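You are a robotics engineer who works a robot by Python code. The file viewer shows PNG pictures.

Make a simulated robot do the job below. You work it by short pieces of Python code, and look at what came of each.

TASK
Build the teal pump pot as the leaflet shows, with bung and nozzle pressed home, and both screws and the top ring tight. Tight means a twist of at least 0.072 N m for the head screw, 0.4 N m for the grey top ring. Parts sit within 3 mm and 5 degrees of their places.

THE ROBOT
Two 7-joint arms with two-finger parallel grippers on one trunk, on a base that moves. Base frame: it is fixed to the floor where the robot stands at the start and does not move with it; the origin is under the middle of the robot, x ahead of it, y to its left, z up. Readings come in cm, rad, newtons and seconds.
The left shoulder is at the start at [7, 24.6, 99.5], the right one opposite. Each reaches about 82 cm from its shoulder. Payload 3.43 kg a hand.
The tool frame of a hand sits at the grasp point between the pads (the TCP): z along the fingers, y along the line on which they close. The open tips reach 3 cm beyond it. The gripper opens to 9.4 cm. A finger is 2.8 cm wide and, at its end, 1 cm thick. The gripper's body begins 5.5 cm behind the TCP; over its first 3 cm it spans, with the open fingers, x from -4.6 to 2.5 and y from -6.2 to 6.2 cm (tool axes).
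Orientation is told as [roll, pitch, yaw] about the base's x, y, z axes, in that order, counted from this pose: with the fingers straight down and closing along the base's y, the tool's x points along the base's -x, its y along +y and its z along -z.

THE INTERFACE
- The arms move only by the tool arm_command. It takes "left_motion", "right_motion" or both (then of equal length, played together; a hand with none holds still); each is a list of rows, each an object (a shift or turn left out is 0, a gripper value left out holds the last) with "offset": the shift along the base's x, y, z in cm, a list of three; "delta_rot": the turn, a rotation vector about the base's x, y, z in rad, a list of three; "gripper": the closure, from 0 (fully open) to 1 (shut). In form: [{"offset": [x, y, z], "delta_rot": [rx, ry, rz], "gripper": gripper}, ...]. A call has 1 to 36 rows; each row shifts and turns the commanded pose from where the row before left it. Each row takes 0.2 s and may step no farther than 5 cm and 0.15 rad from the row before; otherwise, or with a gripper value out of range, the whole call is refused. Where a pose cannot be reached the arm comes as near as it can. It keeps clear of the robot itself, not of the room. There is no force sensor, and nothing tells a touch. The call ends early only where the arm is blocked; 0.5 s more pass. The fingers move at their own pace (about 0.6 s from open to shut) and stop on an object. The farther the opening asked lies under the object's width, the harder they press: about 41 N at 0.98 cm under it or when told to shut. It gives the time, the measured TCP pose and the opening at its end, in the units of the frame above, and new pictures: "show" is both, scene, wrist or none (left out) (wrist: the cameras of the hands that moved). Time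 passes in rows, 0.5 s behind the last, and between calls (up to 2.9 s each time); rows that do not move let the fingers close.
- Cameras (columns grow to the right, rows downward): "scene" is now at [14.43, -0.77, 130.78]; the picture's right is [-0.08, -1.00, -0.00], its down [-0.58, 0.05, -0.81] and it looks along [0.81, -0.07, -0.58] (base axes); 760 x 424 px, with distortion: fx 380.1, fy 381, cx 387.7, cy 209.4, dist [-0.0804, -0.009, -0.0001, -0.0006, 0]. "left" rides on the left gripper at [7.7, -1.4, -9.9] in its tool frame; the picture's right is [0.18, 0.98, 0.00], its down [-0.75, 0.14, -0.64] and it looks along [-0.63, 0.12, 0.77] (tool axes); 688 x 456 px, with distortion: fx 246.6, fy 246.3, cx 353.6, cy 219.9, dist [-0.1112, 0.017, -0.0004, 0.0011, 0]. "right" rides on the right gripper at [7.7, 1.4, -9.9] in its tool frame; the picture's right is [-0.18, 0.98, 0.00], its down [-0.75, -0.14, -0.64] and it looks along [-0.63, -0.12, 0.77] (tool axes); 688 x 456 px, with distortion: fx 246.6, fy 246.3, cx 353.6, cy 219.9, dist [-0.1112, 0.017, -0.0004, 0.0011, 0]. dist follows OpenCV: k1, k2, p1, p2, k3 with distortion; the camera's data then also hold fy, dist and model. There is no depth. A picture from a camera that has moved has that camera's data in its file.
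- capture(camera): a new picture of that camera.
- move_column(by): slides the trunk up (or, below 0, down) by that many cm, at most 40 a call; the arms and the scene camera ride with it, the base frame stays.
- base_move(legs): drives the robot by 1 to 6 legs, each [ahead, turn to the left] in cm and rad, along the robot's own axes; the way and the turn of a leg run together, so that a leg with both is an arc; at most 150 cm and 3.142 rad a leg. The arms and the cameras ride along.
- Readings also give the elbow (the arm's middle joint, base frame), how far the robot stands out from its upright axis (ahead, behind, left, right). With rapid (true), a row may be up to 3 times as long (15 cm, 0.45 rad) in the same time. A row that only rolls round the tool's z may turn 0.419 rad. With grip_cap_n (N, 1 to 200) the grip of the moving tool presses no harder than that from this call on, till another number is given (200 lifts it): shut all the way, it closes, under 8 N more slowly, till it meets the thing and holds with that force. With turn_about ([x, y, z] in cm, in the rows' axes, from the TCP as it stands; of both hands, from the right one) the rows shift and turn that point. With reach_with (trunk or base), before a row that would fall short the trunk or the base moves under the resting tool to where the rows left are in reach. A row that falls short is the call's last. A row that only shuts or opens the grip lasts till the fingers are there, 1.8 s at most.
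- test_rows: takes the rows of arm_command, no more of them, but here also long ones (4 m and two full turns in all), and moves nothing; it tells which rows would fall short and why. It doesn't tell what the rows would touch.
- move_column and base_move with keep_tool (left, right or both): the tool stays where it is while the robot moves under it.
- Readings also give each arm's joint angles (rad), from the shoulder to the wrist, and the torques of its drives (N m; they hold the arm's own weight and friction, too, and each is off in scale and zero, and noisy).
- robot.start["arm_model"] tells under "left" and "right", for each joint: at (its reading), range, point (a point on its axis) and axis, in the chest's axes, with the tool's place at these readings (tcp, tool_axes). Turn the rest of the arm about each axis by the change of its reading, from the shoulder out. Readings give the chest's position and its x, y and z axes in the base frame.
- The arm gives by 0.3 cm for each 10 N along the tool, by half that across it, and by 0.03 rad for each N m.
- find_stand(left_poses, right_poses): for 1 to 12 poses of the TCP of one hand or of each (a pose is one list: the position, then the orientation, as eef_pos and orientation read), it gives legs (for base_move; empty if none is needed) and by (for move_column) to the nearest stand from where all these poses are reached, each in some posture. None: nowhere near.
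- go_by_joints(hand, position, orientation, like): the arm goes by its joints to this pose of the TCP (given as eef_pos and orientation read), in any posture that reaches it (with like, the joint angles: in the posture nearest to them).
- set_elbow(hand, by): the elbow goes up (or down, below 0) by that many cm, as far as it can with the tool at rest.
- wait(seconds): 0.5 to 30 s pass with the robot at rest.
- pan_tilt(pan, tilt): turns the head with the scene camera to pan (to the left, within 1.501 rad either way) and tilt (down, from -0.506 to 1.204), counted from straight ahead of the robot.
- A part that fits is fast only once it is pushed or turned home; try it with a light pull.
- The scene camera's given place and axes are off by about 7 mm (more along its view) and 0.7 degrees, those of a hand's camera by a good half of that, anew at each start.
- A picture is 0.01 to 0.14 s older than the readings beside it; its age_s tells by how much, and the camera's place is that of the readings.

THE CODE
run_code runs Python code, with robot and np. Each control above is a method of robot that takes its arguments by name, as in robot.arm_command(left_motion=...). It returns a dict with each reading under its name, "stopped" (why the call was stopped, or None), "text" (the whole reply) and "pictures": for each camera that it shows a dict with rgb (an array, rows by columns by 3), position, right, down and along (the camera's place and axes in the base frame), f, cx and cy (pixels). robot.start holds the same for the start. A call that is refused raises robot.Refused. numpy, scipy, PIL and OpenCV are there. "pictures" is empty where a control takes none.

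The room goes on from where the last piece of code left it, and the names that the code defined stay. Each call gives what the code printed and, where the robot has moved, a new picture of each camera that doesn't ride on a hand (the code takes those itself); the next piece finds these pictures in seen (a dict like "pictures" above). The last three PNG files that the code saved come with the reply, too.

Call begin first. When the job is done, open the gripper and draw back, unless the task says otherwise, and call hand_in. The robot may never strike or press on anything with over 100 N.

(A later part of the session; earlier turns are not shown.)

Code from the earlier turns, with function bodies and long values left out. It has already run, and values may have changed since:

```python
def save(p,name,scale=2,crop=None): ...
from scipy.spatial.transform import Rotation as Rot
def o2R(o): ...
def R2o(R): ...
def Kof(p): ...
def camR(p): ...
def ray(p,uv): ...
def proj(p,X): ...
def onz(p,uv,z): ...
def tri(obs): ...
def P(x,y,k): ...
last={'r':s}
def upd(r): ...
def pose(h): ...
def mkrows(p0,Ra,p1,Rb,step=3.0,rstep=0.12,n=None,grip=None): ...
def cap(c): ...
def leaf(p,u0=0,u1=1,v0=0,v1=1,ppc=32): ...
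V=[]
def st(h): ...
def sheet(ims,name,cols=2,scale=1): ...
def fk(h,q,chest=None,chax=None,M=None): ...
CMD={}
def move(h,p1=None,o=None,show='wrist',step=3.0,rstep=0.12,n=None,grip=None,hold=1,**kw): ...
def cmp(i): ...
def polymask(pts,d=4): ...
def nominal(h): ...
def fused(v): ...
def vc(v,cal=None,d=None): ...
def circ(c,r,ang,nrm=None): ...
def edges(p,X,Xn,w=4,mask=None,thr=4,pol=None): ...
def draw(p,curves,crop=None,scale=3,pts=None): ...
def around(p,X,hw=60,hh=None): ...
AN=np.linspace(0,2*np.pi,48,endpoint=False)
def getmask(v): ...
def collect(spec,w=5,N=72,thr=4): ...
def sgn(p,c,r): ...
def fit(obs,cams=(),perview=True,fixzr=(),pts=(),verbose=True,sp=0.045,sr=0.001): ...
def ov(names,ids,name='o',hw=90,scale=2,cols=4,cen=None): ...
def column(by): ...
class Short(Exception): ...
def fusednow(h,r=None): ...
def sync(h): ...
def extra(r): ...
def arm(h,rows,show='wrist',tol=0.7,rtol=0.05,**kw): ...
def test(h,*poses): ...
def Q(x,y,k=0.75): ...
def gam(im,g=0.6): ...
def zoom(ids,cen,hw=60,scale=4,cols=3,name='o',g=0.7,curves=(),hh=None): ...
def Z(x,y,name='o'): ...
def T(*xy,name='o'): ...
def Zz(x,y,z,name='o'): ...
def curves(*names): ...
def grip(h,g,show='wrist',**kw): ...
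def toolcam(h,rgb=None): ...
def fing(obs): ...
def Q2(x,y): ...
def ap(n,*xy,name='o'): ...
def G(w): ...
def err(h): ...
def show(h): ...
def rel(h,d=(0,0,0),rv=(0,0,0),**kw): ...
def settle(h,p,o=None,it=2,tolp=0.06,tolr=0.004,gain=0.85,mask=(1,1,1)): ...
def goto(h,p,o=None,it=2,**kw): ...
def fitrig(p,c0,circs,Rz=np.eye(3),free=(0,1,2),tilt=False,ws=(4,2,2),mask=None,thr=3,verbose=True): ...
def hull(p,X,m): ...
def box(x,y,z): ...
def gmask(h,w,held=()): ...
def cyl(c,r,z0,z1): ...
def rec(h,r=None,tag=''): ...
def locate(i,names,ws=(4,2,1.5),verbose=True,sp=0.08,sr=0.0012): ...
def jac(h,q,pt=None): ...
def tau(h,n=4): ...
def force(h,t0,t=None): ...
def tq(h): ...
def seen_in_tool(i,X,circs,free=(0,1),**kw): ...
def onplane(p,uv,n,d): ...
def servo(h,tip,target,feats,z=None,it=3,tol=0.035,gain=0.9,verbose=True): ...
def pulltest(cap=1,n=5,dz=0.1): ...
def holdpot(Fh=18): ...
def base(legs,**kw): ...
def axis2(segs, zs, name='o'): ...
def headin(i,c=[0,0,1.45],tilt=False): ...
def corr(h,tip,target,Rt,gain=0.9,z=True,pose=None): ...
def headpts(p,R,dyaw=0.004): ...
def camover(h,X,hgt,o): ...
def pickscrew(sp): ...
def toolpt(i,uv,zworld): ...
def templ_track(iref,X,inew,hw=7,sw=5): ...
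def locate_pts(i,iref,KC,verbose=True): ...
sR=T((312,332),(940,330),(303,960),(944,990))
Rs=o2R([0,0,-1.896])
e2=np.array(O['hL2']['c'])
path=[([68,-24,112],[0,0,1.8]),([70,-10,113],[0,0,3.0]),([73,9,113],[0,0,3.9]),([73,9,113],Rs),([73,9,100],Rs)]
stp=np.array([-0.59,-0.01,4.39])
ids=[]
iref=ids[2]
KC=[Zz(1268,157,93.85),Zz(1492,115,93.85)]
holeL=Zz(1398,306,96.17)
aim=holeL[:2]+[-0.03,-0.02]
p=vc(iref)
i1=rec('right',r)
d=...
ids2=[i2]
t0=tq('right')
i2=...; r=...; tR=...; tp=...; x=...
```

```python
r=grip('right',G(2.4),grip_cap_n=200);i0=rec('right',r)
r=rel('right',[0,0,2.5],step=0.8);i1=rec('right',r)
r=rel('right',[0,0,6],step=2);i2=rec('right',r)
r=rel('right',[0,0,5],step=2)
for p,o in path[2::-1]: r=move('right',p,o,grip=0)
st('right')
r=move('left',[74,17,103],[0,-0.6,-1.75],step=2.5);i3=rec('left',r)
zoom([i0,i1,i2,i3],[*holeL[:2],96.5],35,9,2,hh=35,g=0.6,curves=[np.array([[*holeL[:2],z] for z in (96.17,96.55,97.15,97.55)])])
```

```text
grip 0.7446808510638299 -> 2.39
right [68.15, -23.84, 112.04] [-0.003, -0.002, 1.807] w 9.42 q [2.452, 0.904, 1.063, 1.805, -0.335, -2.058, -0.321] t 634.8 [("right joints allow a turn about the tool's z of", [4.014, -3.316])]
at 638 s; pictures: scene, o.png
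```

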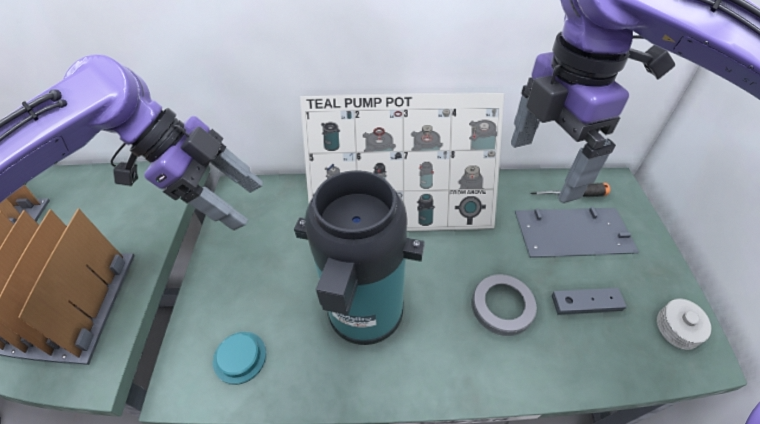

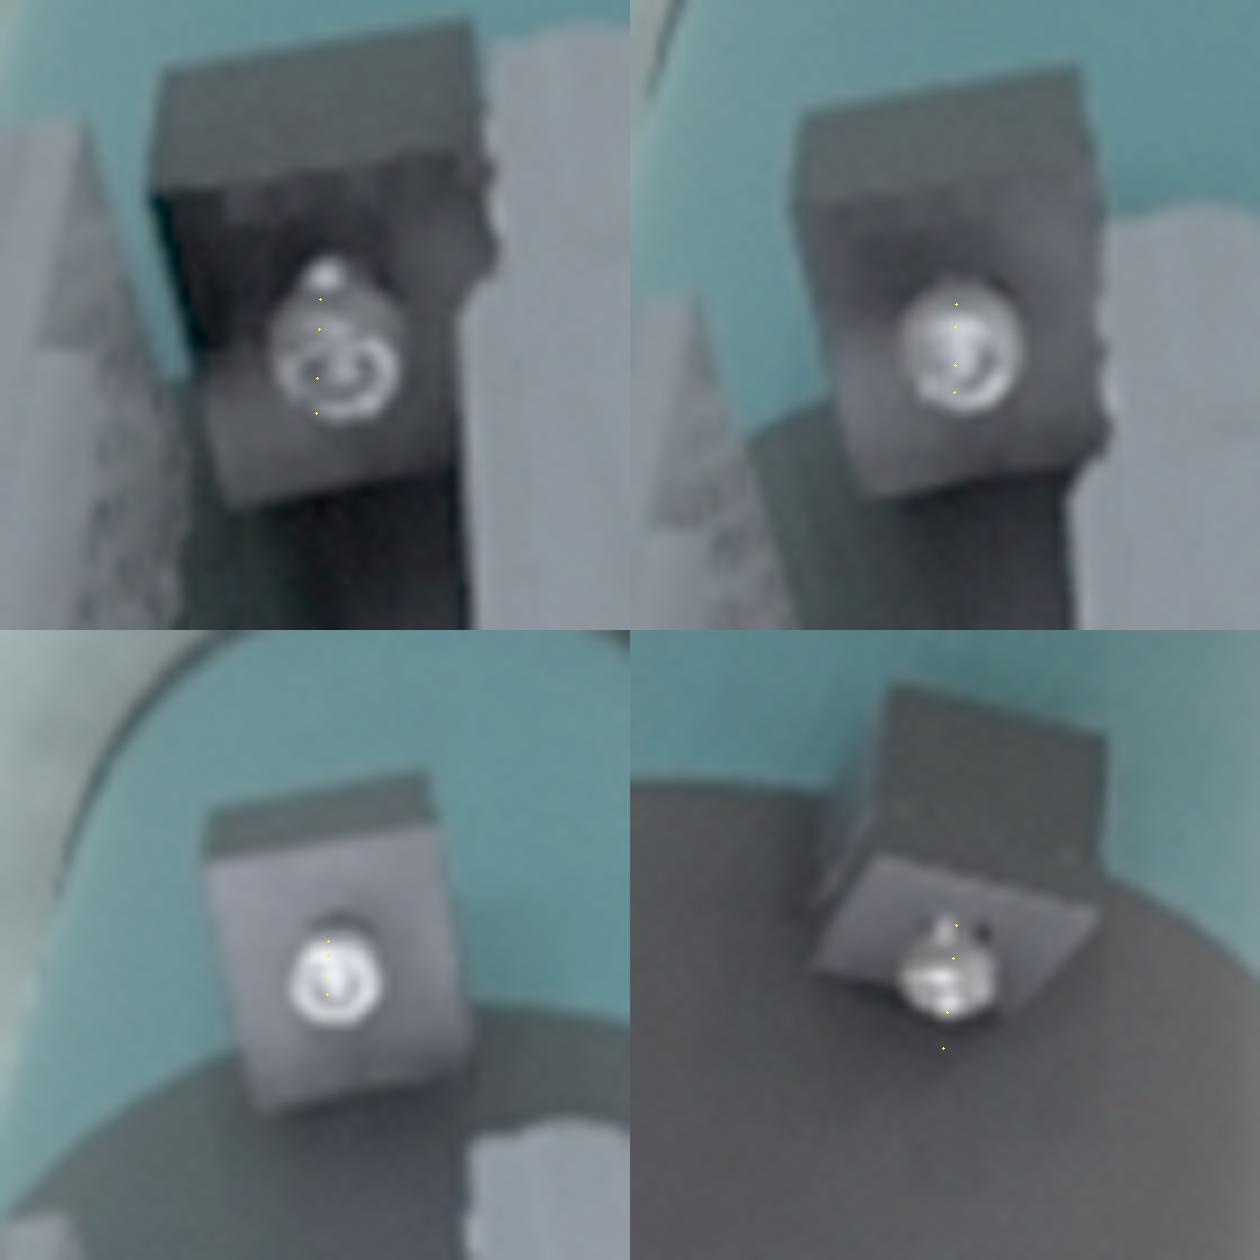

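```python
sL=T((338,376),(962,362),(335,986),(947,997))
r=move('left',[62,30,114],[0,0,-1.0])
r=move('right',[66,-42,98],[0,0,1.49])
r=base([[18,0]])
column(-6)
ids=[]
for p,o in [([95.5,-50,84],[0,0,1.49]),([95.7,-57,83],[0,0.0,1.49]),([93,-55,84],[0,-0.1,0.5])]:
    r=move('right',p,o);ids.append(rec('right',r));st('right')
print(r['right_elbow'],r['chest position'])
sheet([V[i]['rgb'][:300,80:608] for i in ids],'r',2,1.4)
```

```text
[72.895  8.148 96.891] [0.8 0.5 0.2 0.2]
base None [40.27, -0.11, 0.005] [40.46, -0.04, 111.7] [1.0, 0.001, -0.0005] []
column None [40.38, 0.07, 105.69] [array([-0.037,  0.043,  0.016]), array([-0.138,  0.044,  0.045])]
right [95.37, -49.94, 84.06] [-0.002, -0.001, 1.487] w 9.42 q [1.981, 1.075, 0.871, 1.237, -0.806, -1.578, -0.962] t 647.6 [("right joints allow a turn about the tool's z of", [4.887, -2.094])]
right [95.52, -56.96, 83.04] [-0.002, -0.001, 1.488] w 9.42 q [1.883, 1.038, 0.876, 0.96, -0.724, -1.578, -1.203] t 648.8 [("right joints allow a turn about the tool's z of", [4.712, -1.92])]
right [93.0, -54.94, 84.09] [-0.003, -0.098, 0.501] w 9.42 q [2.1, 1.213, 0.75, 1.258, -0.815, -1.478, -0.148] t 651.0 [("right joints allow a turn about the tool's z of", [4.014, -2.967])]
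[58.92, -50.81, 110.18] [40.28, 0.04, 105.98]
at 651 s; pictures: scene, r.png
```

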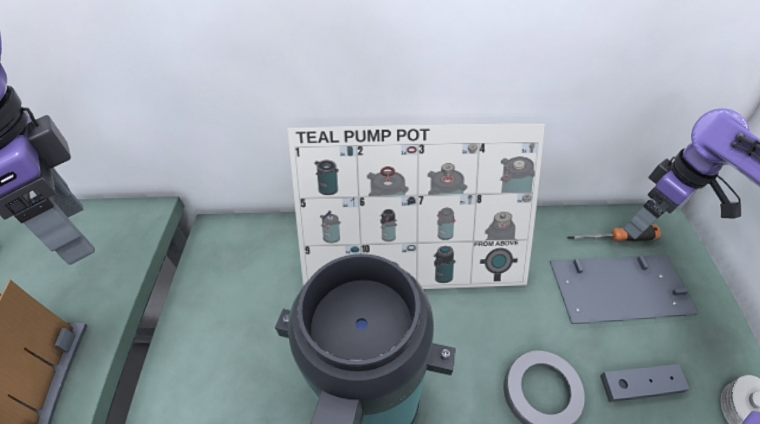

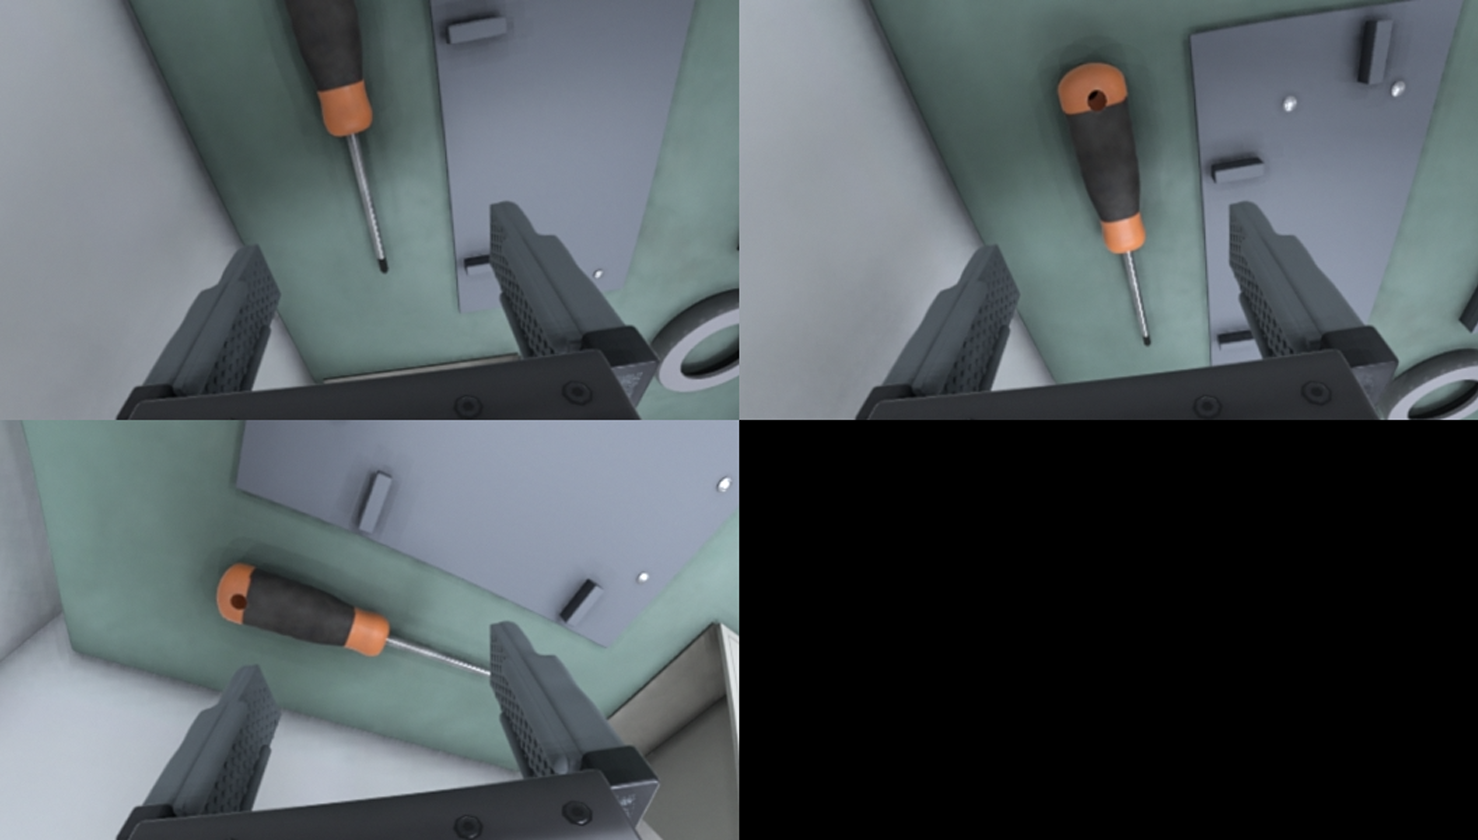

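```python
SD0=np.array([96.776,-43.079,72.601]);sdd=np.array([95.961,-53.149,73.317])-SD0;sdd/=np.linalg.norm(sdd)
ln=[np.array([SD0+sdd*k for k in np.arange(0,21.1,1)])]
zoom(ids,[96,-53,73.3],120,2.6,3,hh=130,curves=ln)
```

```text
at 651 s; pictures: o.png
```

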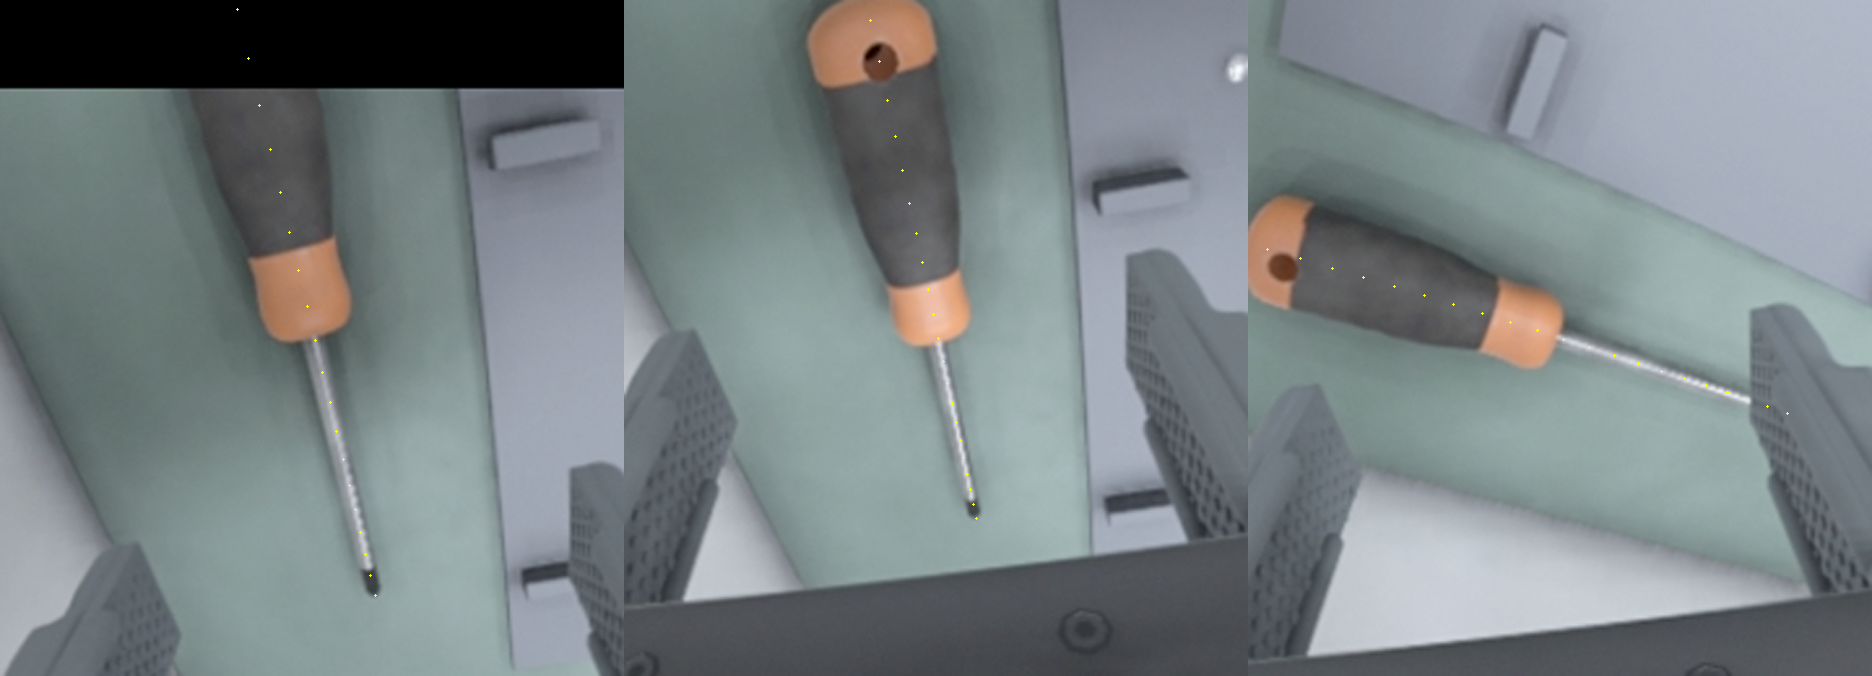

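```python
gp=SD0+sdd*11.25;ysd=np.arctan2(-sdd[1],-sdd[0]);Rg=o2R([0,-0.13,ysd]);pg=gp-Rg[:,2]*2.2;print(gp,ysd,pg)
r=move('right',pg+[0,0,6],Rg,grip=G(5.0));r=move('right',pg+[0,0,1.5],step=1.5);settle('right',pg+[0,0,1.5],Rg,it=1)
r=rel('right',[0,0,-1.5],step=0.5);i0=rec('right',r);show('right');PICK=[CMD['right'][0].copy(),CMD['right'][1].copy(),fusednow('right')]
r=grip('right',1,grip_cap_n=200);r=rel('right',hold=4);i1=rec('right',r);show('right')
r=rel('right',[0,0,1],step=0.3);r=rel('right',[0,0,7],step=2);i2=rec('right',r);show('right')
sheet([V[i]['rgb'][:300,180:508] for i in (i0,i1,i2)],'r',3,1.5)
```

```text
[ 95.871 -54.264  73.396] 1.49003888061767 [ 95.848 -54.549  75.578]
right at [ 95.843 -54.576  75.585] [ 0.002 -0.132  1.484] err [0.031 0.048 0.003] [ 0.004  0.003 -0.007] w 5.05 t 656.0
grip 1 -> 2.61
right at [ 95.877 -54.555  75.593] [ 0.001 -0.133  1.488] err [0.064 0.069 0.01 ] [ 0.006  0.002 -0.004] w 2.61 t 657.8
right at [ 95.896 -54.607  83.639] [ 0.001 -0.133  1.486] err [0.084 0.018 0.057] [ 0.006  0.002 -0.006] w 2.61 t 660.4
at 660 s; pictures: scene, r.png
```

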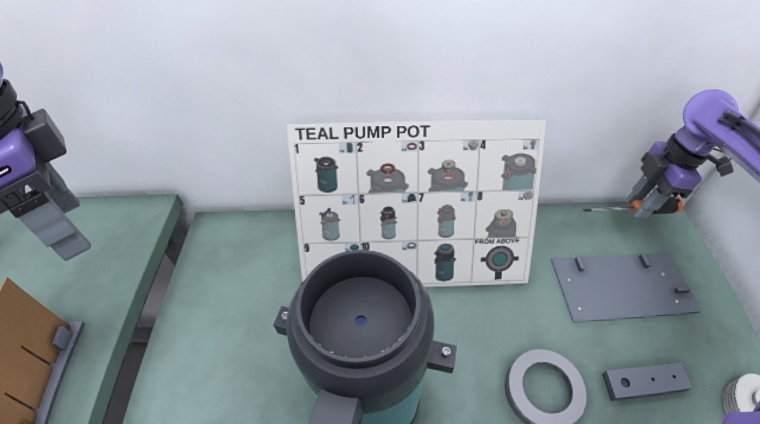

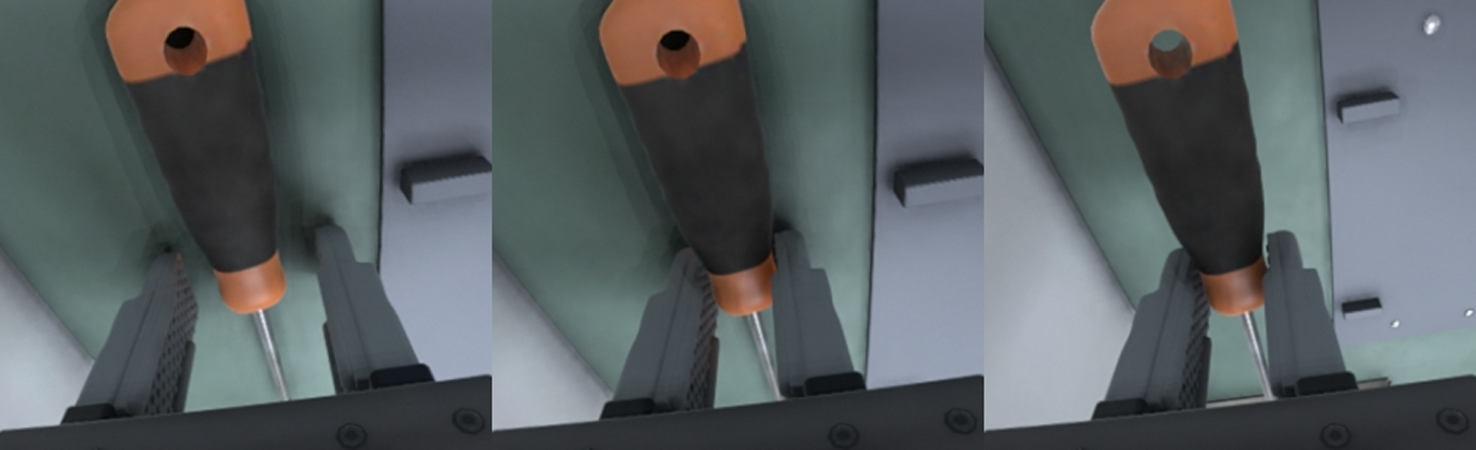

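```python
p1=vc(i1);sdtipR=p1['tR'].T@(SD0-p1['tp']);sdaxR=p1['tR'].T@sdd;sdtipR[1]=0;sdaxR[1]=0;print(sdtipR,sdaxR)
r=move('right',[84,-42,100],[0,0,1.49])
r=base([[-18,0]])
column(13)
aeff=np.arctan2(-sdaxR[2],sdaxR[0]);print(aeff)
Rv=o2R([0,np.pi/2-aeff,-1.57]);print(Rv@sdaxR)
HO=np.array([59,-17,92.]);pH=HO-Rv@sdtipR;print(pH)
path=[([64,-36,110],[0,0,0]),([62,-32,108],[0,0.1,-1.3]),(pH+[0,-6,2],Rv),(pH,Rv)]
test('right',*path)
```

```text
[-11.015   0.      4.488] [ 0.979  0.    -0.202]
base None [22.35, 0.15, -0.003] [22.25, -0.02, 105.69] [1.0, 0.0005, -0.0008] []
column None [22.41, 0.2, 118.53] [array([-0.019,  0.049, -0.178]), array([ 0.143, -0.024, -0.105])]
0.20349896274235132
[-0.  0.  1.]
[ 59.002 -19.169 103.695]
13 every row is in reach
at 667 s; pictures: scene
```

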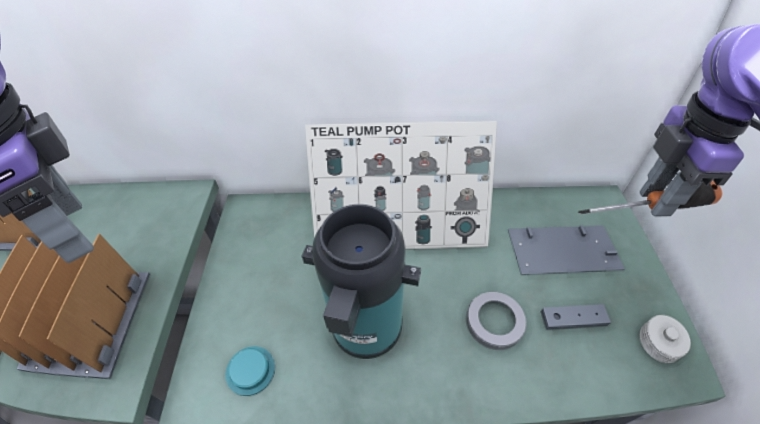

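```python
for p,o in path: r=move('right',p,o)
st('right');show('right');iRh=rec('right',r)
pR,RR=fusednow('right');tipw=pR+RR@sdtipR;axw=RR@sdaxR;top=tipw+axw*20.6;print(tipw,axw,top)
r=move('left',[60,10,122],[0,0,-0.4],grip=G(6.0))
r=move('left',[top[0],top[1],120],[0,0,0]);i0=rec('left',r);st('left')
ln=[np.array([tipw+axw*k for k in np.arange(0,21.1,1)]),circ(top-[0,0,1.2],1.55,AN[::2])]
i1=rec('scene')
zoom([i0],[355,130],110,3.5,1,hh=120,curves=ln)
zoom([i1],tipw+axw*12,90,4.5,1,'o2',hh=110,curves=ln)
```

```text
right [59.08, -19.14, 103.44] [0.009, 1.373, -1.562] w 2.61 q [2.721, 1.827, 0.166, 2.178, -0.199, -1.197, 1.927] t 676.5 [("right joints allow a turn about the tool's z of", [1.222, -5.585])]
right at [ 59.099 -19.167 103.54 ] [ 0.006  1.373 -1.565] err [ 0.097  0.002 -0.155] [ 0.006 -0.001 -0.001] w 2.61 t 676.5
[ 59.113 -16.93   91.857] [-0.001 -0.006  1.   ] [ 59.088 -17.049 112.457]
left [59.01, -16.98, 119.92] [0.006, 0.003, -0.003] w 6.0 q [2.41, -0.258, 1.302, 1.176, -0.056, -1.84, 1.866] t 681.8 [("left joints allow a turn about the tool's z of", [5.76, 0.0])]
at 682 s; pictures: scene, o.png, o2.png
```

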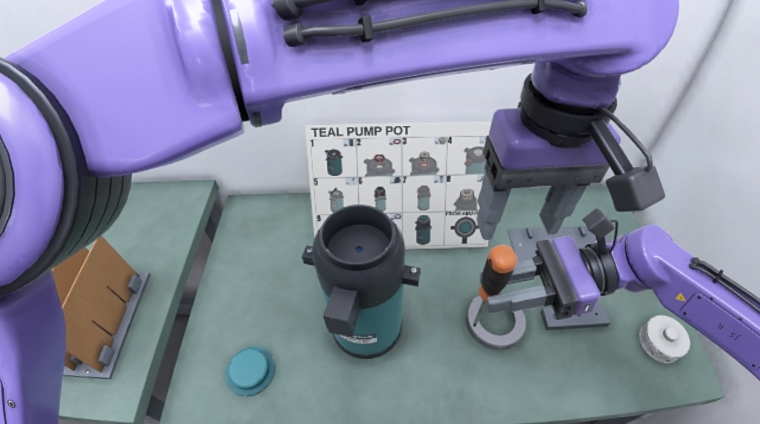

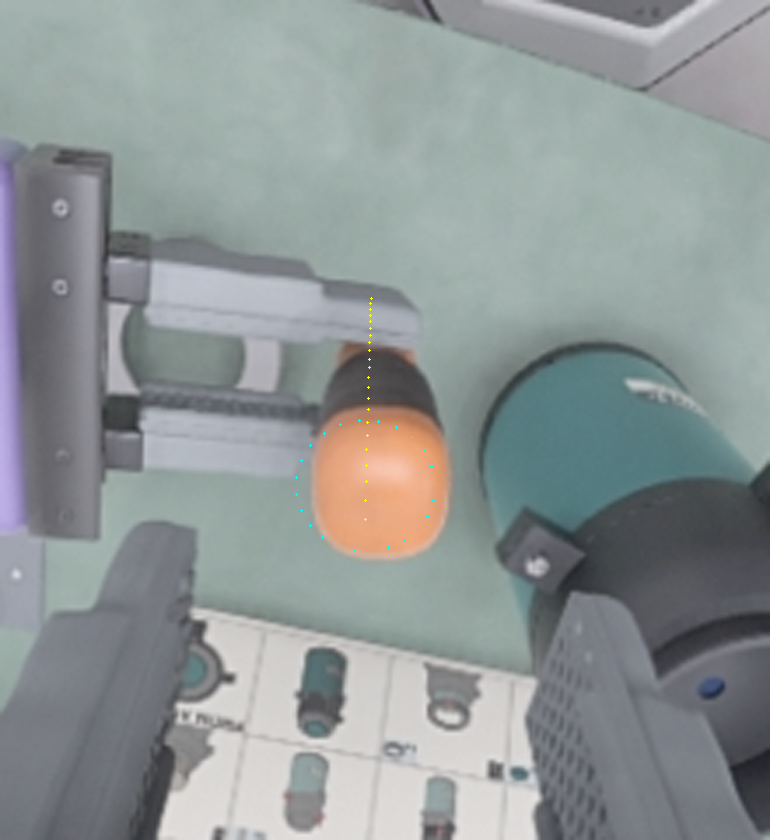

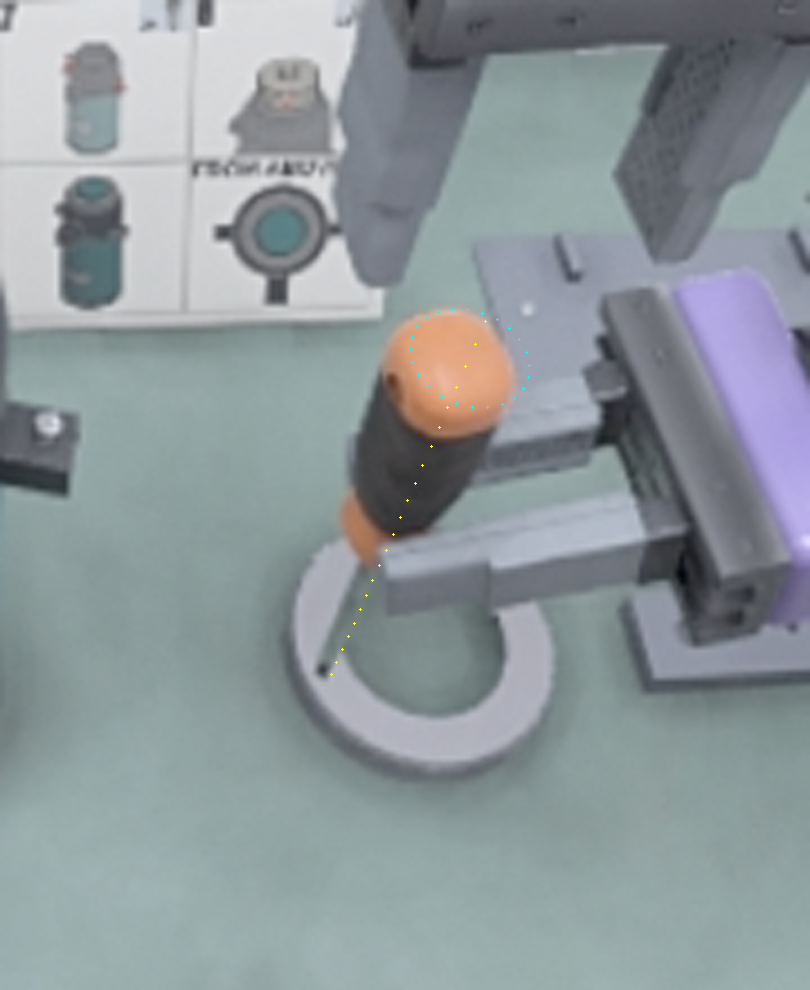

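```python
iA=i0
r=move('left',[top[0],top[1]+4,119],[0,0,-1.57]);iB=rec('left',r)
r=move('left',[top[0]+1,top[1]+0.3,119],[0,0,-3.14]);iC=rec('left',r);st('left')
zoom([iA,iB,iC],tipw+axw*16,55,5,3,hh=95,curves=ln)
```

```text
left [60.09, -16.52, 118.99] [0.003, -0.004, 3.139] w 6.0 q [1.895, -0.236, 1.836, 1.19, -0.457, -2.351, -0.764] t 688.7 [("left joints allow a turn about the tool's z of", [2.618, -2.618])]
at 689 s; pictures: scene, o.png
```

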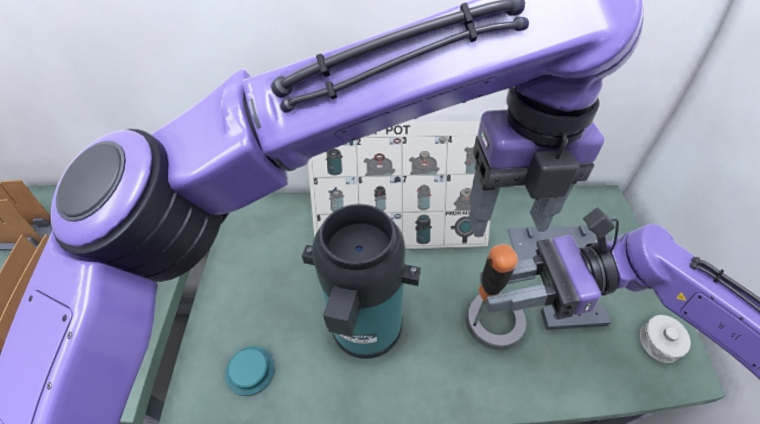

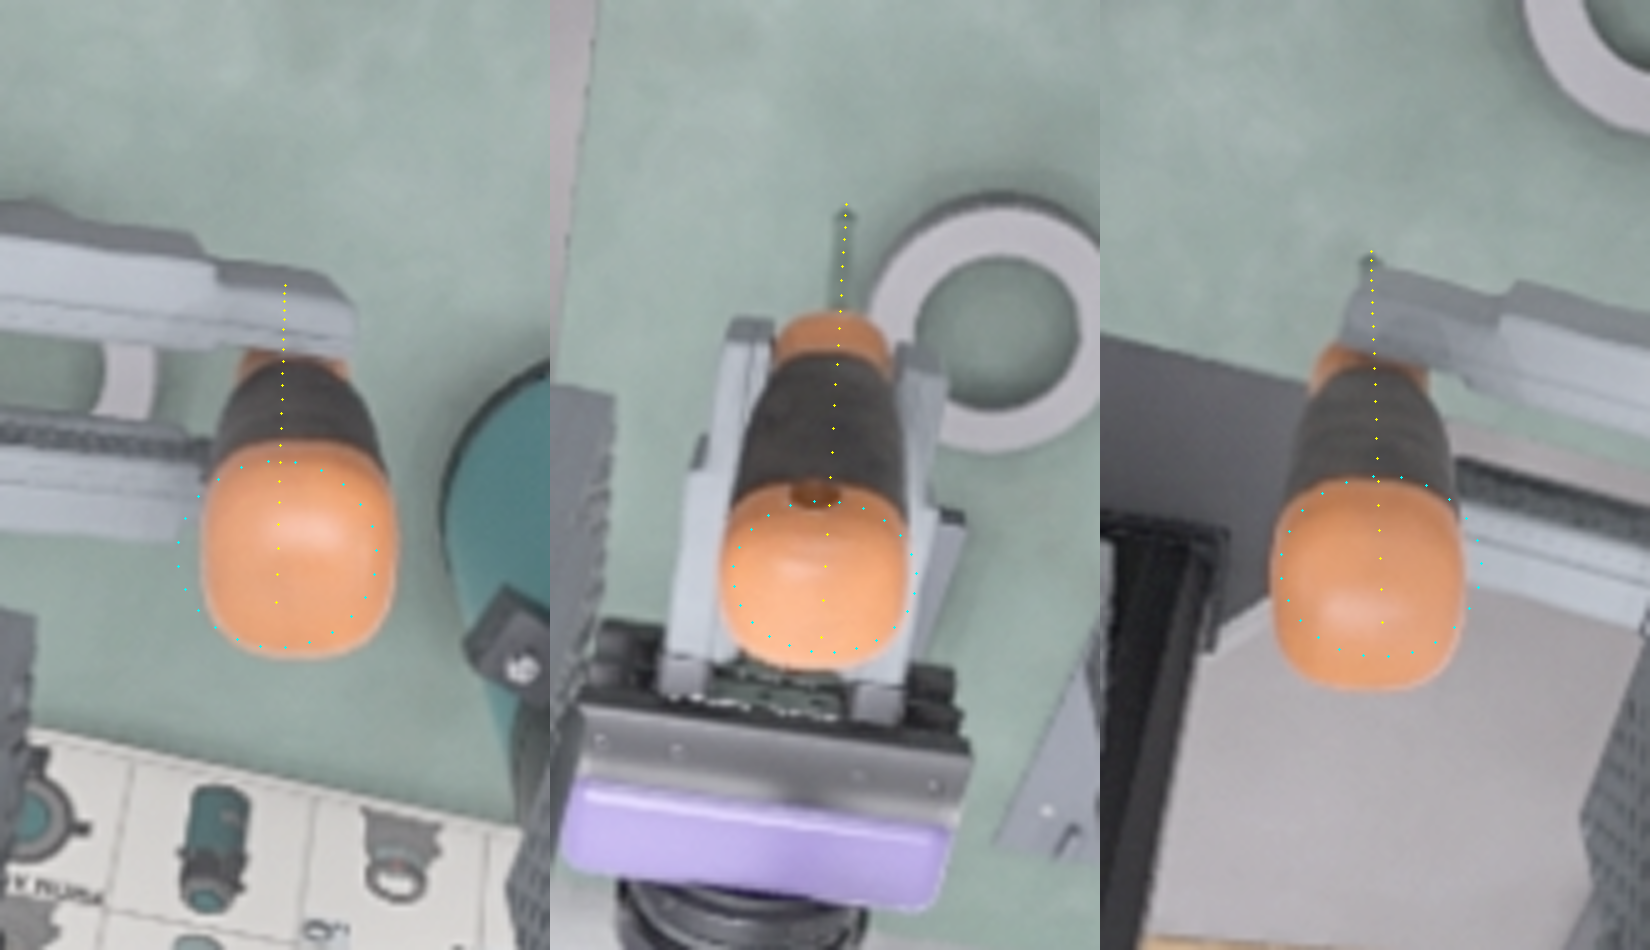

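```python
print(last['r']['left_elbow'])
ax=axis2([((300,555),(295,370)),((815,575),(845,215)),((1368,585),(1371,260))],[92,109.5,112.5]);print(ax)
u=(ax[2]-ax[0]);u/=np.linalg.norm(u);print(u)
Rl=Rot.from_rotvec(np.cross([0,0,1],u)).as_matrix()@o2R([0,0,-3.14])
pl=ax[2]-u*2.6
r=move('left',pl+u*7,Rl,grip=G(5.4));r=settle('left',pl+u*7,Rl,it=1)
r=rel('left',-u*7,step=1.2);show('left');i0=rec('left',r);i1=rec('scene')
zoom([i0],[355,150],110,3.5,1,hh=120)
zoom([i1],tipw+axw*14,90,4.5,1,'o2',hh=90)
```

```text
[54.89, 15.17, 128.03]
[[ 59.101 -16.825  92.   ]
 [ 58.919 -16.804 109.5  ]
 [ 58.887 -16.8   112.5  ]]
[-0.01   0.001  1.   ]
left at [ 58.869 -16.79  109.785] [0.001 0.013 3.138] err [-0.044  0.127 -0.135] [-0.001 -0.004 -0.008] w 5.36 t 691.5
at 691 s; pictures: scene, o.png, o2.png
```

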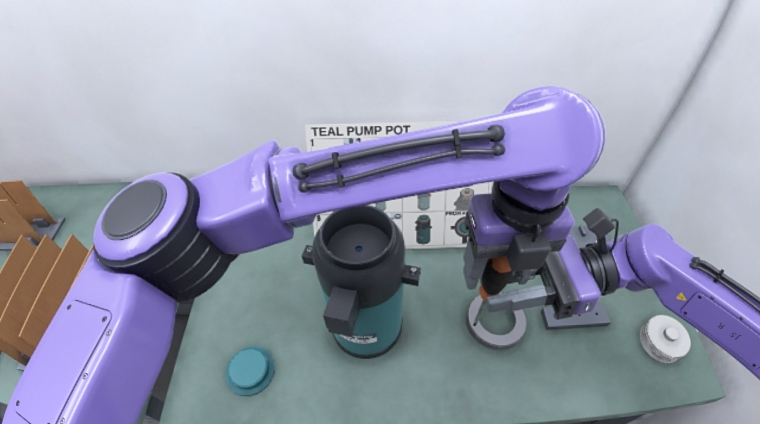

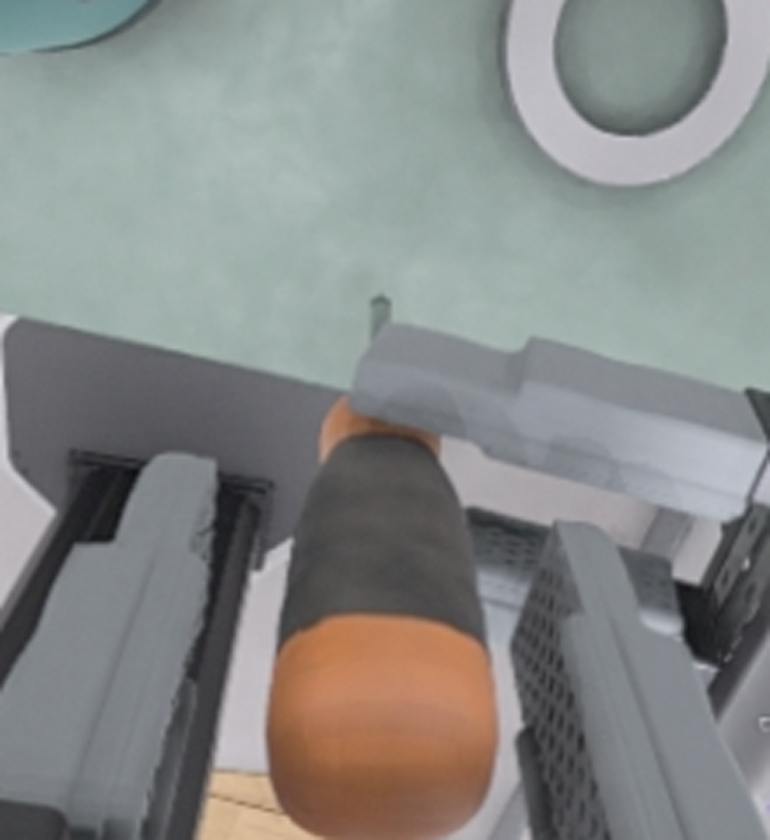

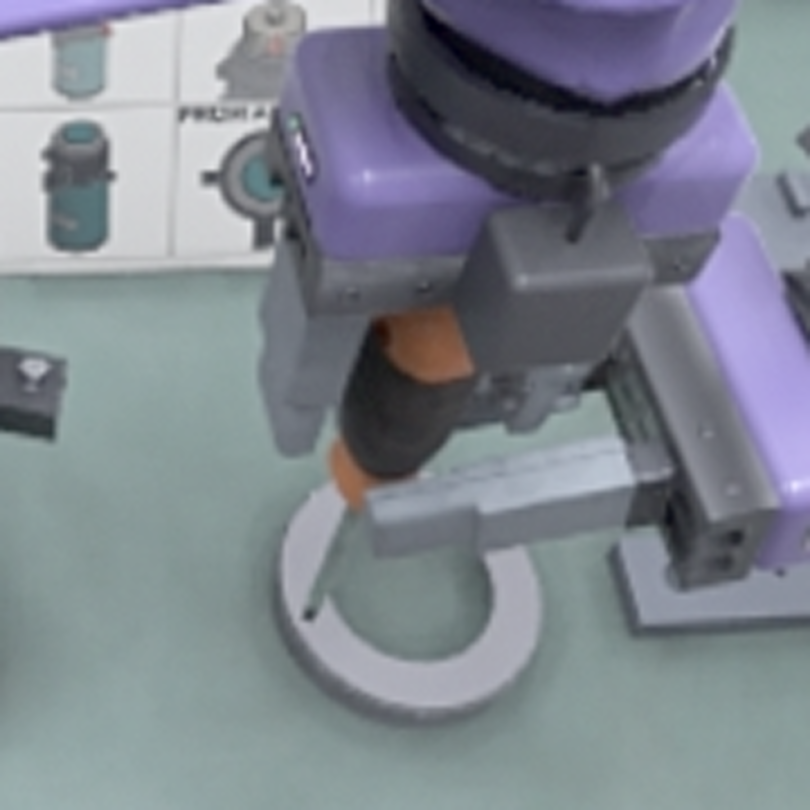

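```python
HAND=dict(L=[CMD['left'][0].copy(),CMD['left'][1].copy(),fusednow('left')],R=[CMD['right'][0].copy(),CMD['right'][1].copy(),fusednow('right')])
r=grip('left',1,grip_cap_n=200);r=rel('left',hold=4);show('left');iL0=rec('left',r)
if 2.4<r['left_grip_width']<3.4:
    r=grip('right',G(5.0));r=rel('right',[0,-7,1.3],step=1.5);r=move('right',[59,-32,102],[0,0.6,-1.3],grip=0)
    iL1=rec('left');show('left')
    sheet([V[i]['rgb'][:300,200:508] for i in (iL0,iL1)],'r',2,2)
```

```text
grip 1 -> 3.04
left at [ 58.896 -16.818 109.841] [ 0.002  0.011 -3.14 ] err [-0.017  0.099 -0.078] [-0.002 -0.002 -0.003] w 3.04 t 693.5
grip 0.46808510638297873 -> 5.02
left at [ 58.801 -16.777 109.814] [0.001 0.011 3.141] err [-0.112  0.14  -0.105] [-0.001 -0.002 -0.005] w 3.03 t 697.7
at 698 s; pictures: scene, r.png
```

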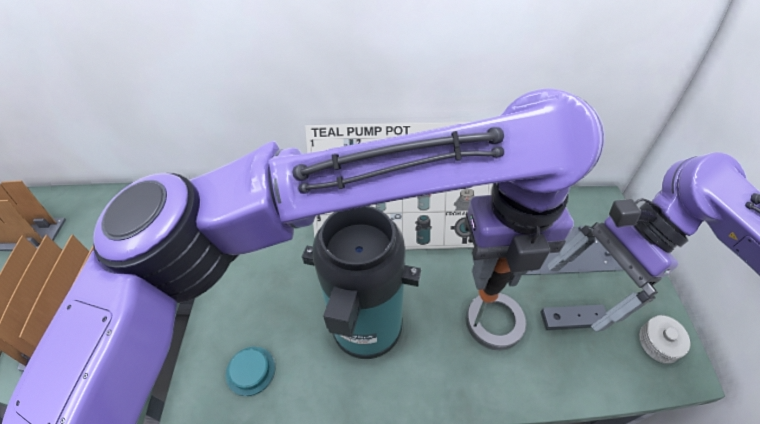

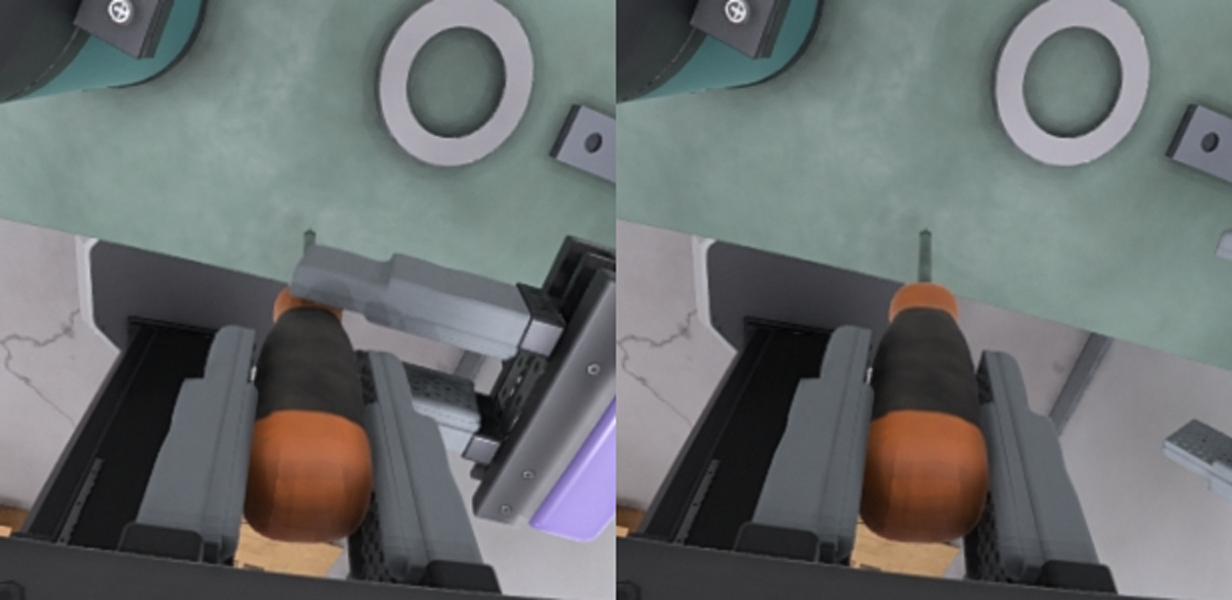

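```python
r=move('right',[60,-38,102],[0,0,0]);r=move('right',[60,-34,99],[0,-0.2,1.4])
r=move('right',[60,-21.5,94.5],[0,-0.85,1.57],step=2)
pv=[]
p0=CMD['left'][0].copy()
for y in (-3.14,-4.6,-1.6):
    if y==-1.6: move('left',p0,[0,0,-3.14])
    r=move('left',p0,[0,0,y],rstep=0.14);a=rec('left',r);b=rec('right');pv.append((a,b))
zoom([b for a,b in pv],[59,-16.8,94],25,8,3,hh=55,g=0.8)
zoom([a for a,b in pv],[355,125],16,20,3,'o2',hh=20,g=0.8)
```

```text
at 715 s; pictures: scene, o.png, o2.png
```

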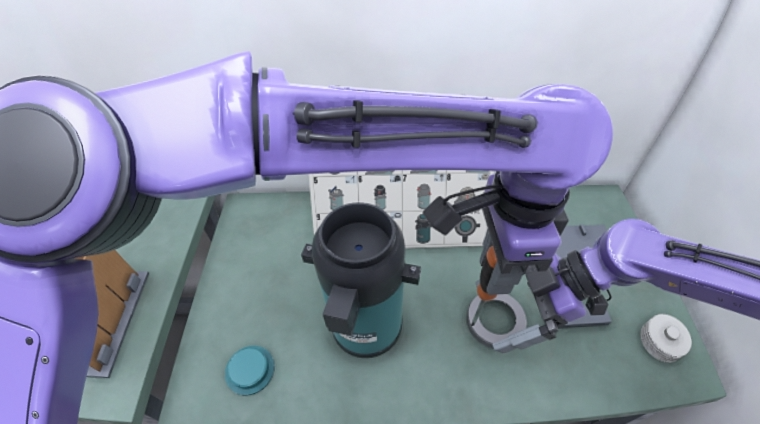

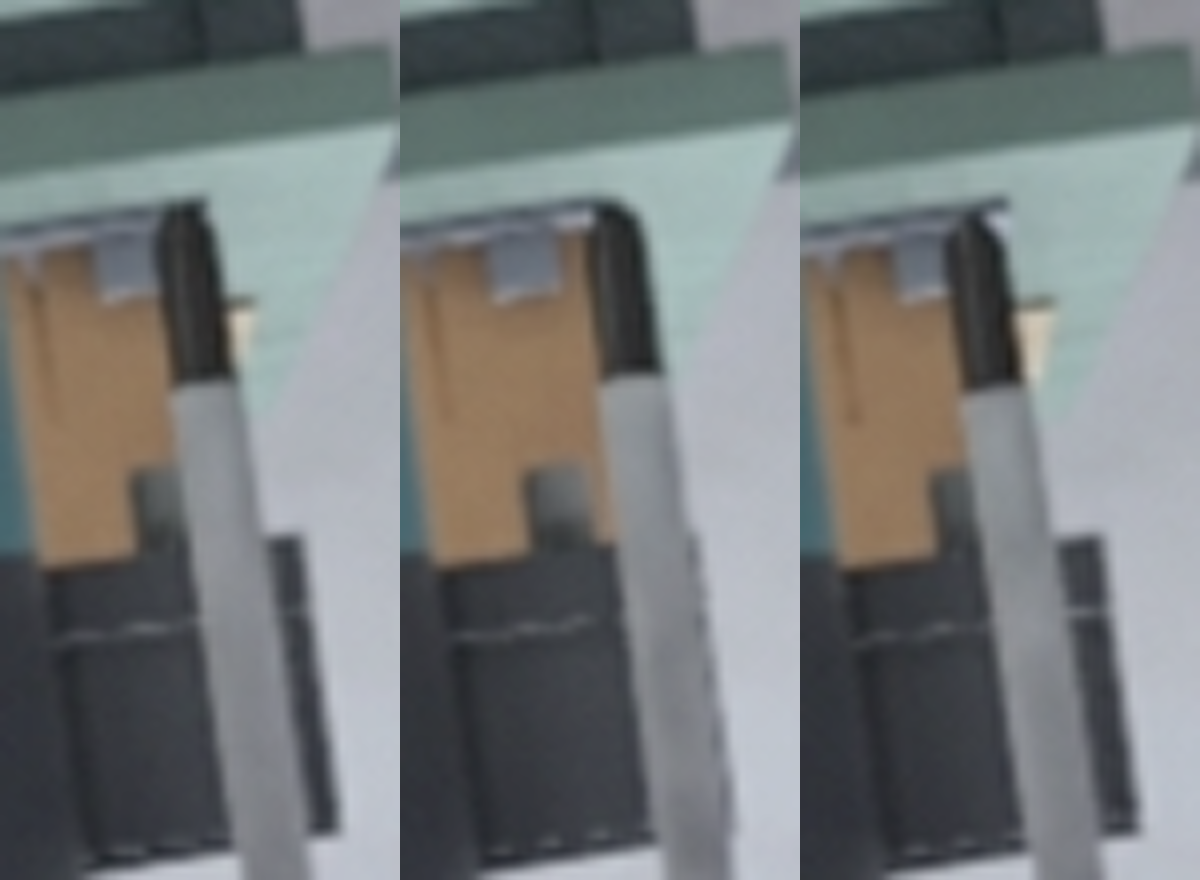

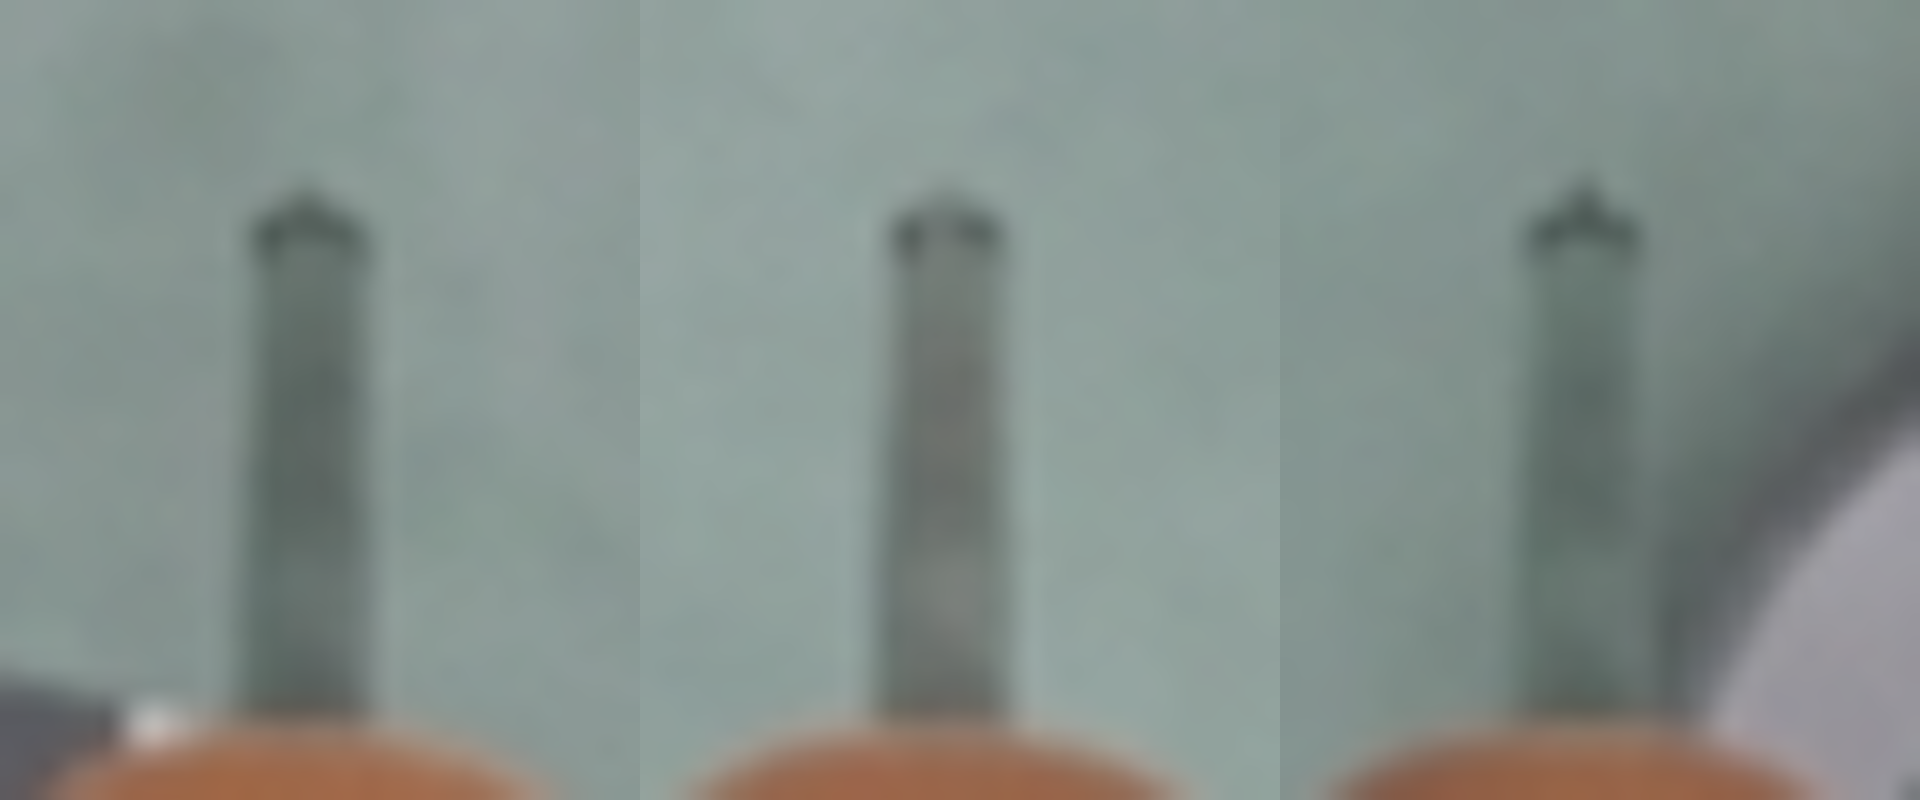

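```python
def tri_tool(pv,picks,name='o'):
    ob=[]
    for (a,b),xy in zip(pv,picks):
        L=vc(a);p=dict(vc(b));i,uv=Z(*xy,name)
        C_=L['tR'].T@camR(p);p['position']=L['tR'].T@(p['position']-L['tp']);p['right'],p['down'],p['along']=C_.T;ob.append((p,uv))
    return tri(ob)
print('black start',tri_tool(pv,[(201,381),(630,376),(994,389)]))
print('tip',tri_tool(pv,[(181,205),(610,200),(972,212)]))
print('shaft',tri_tool(pv,[(269,860),(699,860),(1065,860)]))
tl=toolcam('left')
for z in (17.4,17.6,17.8): print(onplane(tl,Z(307,238,'o2')[1],[0,0,1],z))
print(onplane(tl,Z(302,700,'o2')[1],[1,0,0],0.1))
```

```text
black start (array([ 0.115,  0.193, 16.401]), [array([0. , 0.3]), array([-0.1,  0. ]), array([-0.2, -0.2])])
tip (array([ 0.058,  0.196, 17.948]), [array([ 0.1, -0. ]), array([-0.7,  0.1]), array([-0.7,  0.1])])
shaft (array([ 0.127,  0.173, 12.245]), [array([0.1, 0.7]), array([-0.4, -0.5]), array([-0.3, -0.2])])
[-0.018  0.252 17.4  ]
[-0.075  0.264 17.6  ]
[-0.133  0.276 17.8  ]
[ 0.1    0.173 10.424]
at 715 s; pictures: none, as the robot has not moved
```

```python
dt=np.array([0.0,0.22,17.95]);dax=np.array([0,0.011,1]);dax/=np.linalg.norm(dax)
Rfix=Rot.from_rotvec(np.cross(dax,[0,0,1])).as_matrix()   # turns the driver's axis onto the tool's z
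def Rd(y): return o2R([0,0,y])@Rfix
def dpose(tip,y): R=Rd(y);return np.array(tip)-R@dt,R
def dmove(tip,y,**kw): p,R=dpose(tip,y);return move('left',p,R,**kw)
r=move('right',[62,-28,100],[0,-0.7,1.4])
r=dmove([59,-17,101],-1.6)
r=dmove([sR[0],sR[1]-1,100],-1.6,step=2)
r=dmove([sR[0],sR[1],98.2],-1.6,step=0.8);st('left')
r=move('right',[65,-18,100.5],[0,-0.85,1.245],step=2)
r=move('right',[67.0,-12.5,99.3],step=1.5);b=rec('right',r);a=rec('left')
zoom([b],[*sR[:2],97.3],45,10,1,hh=40,g=0.7)
zoom([a],[355,118],30,14,1,'o2',hh=30,g=0.7)
```

```text
left [67.23, -8.14, 115.99] [-0.009, 0.002, -1.607] w 3.01 q [2.211, 0.01, 1.302, 1.312, -0.295, -1.852, 0.175] t 720.7 [("left joints allow a turn about the tool's z of", [4.014, -2.618])]
at 724 s; pictures: scene, o.png, o2.png
```

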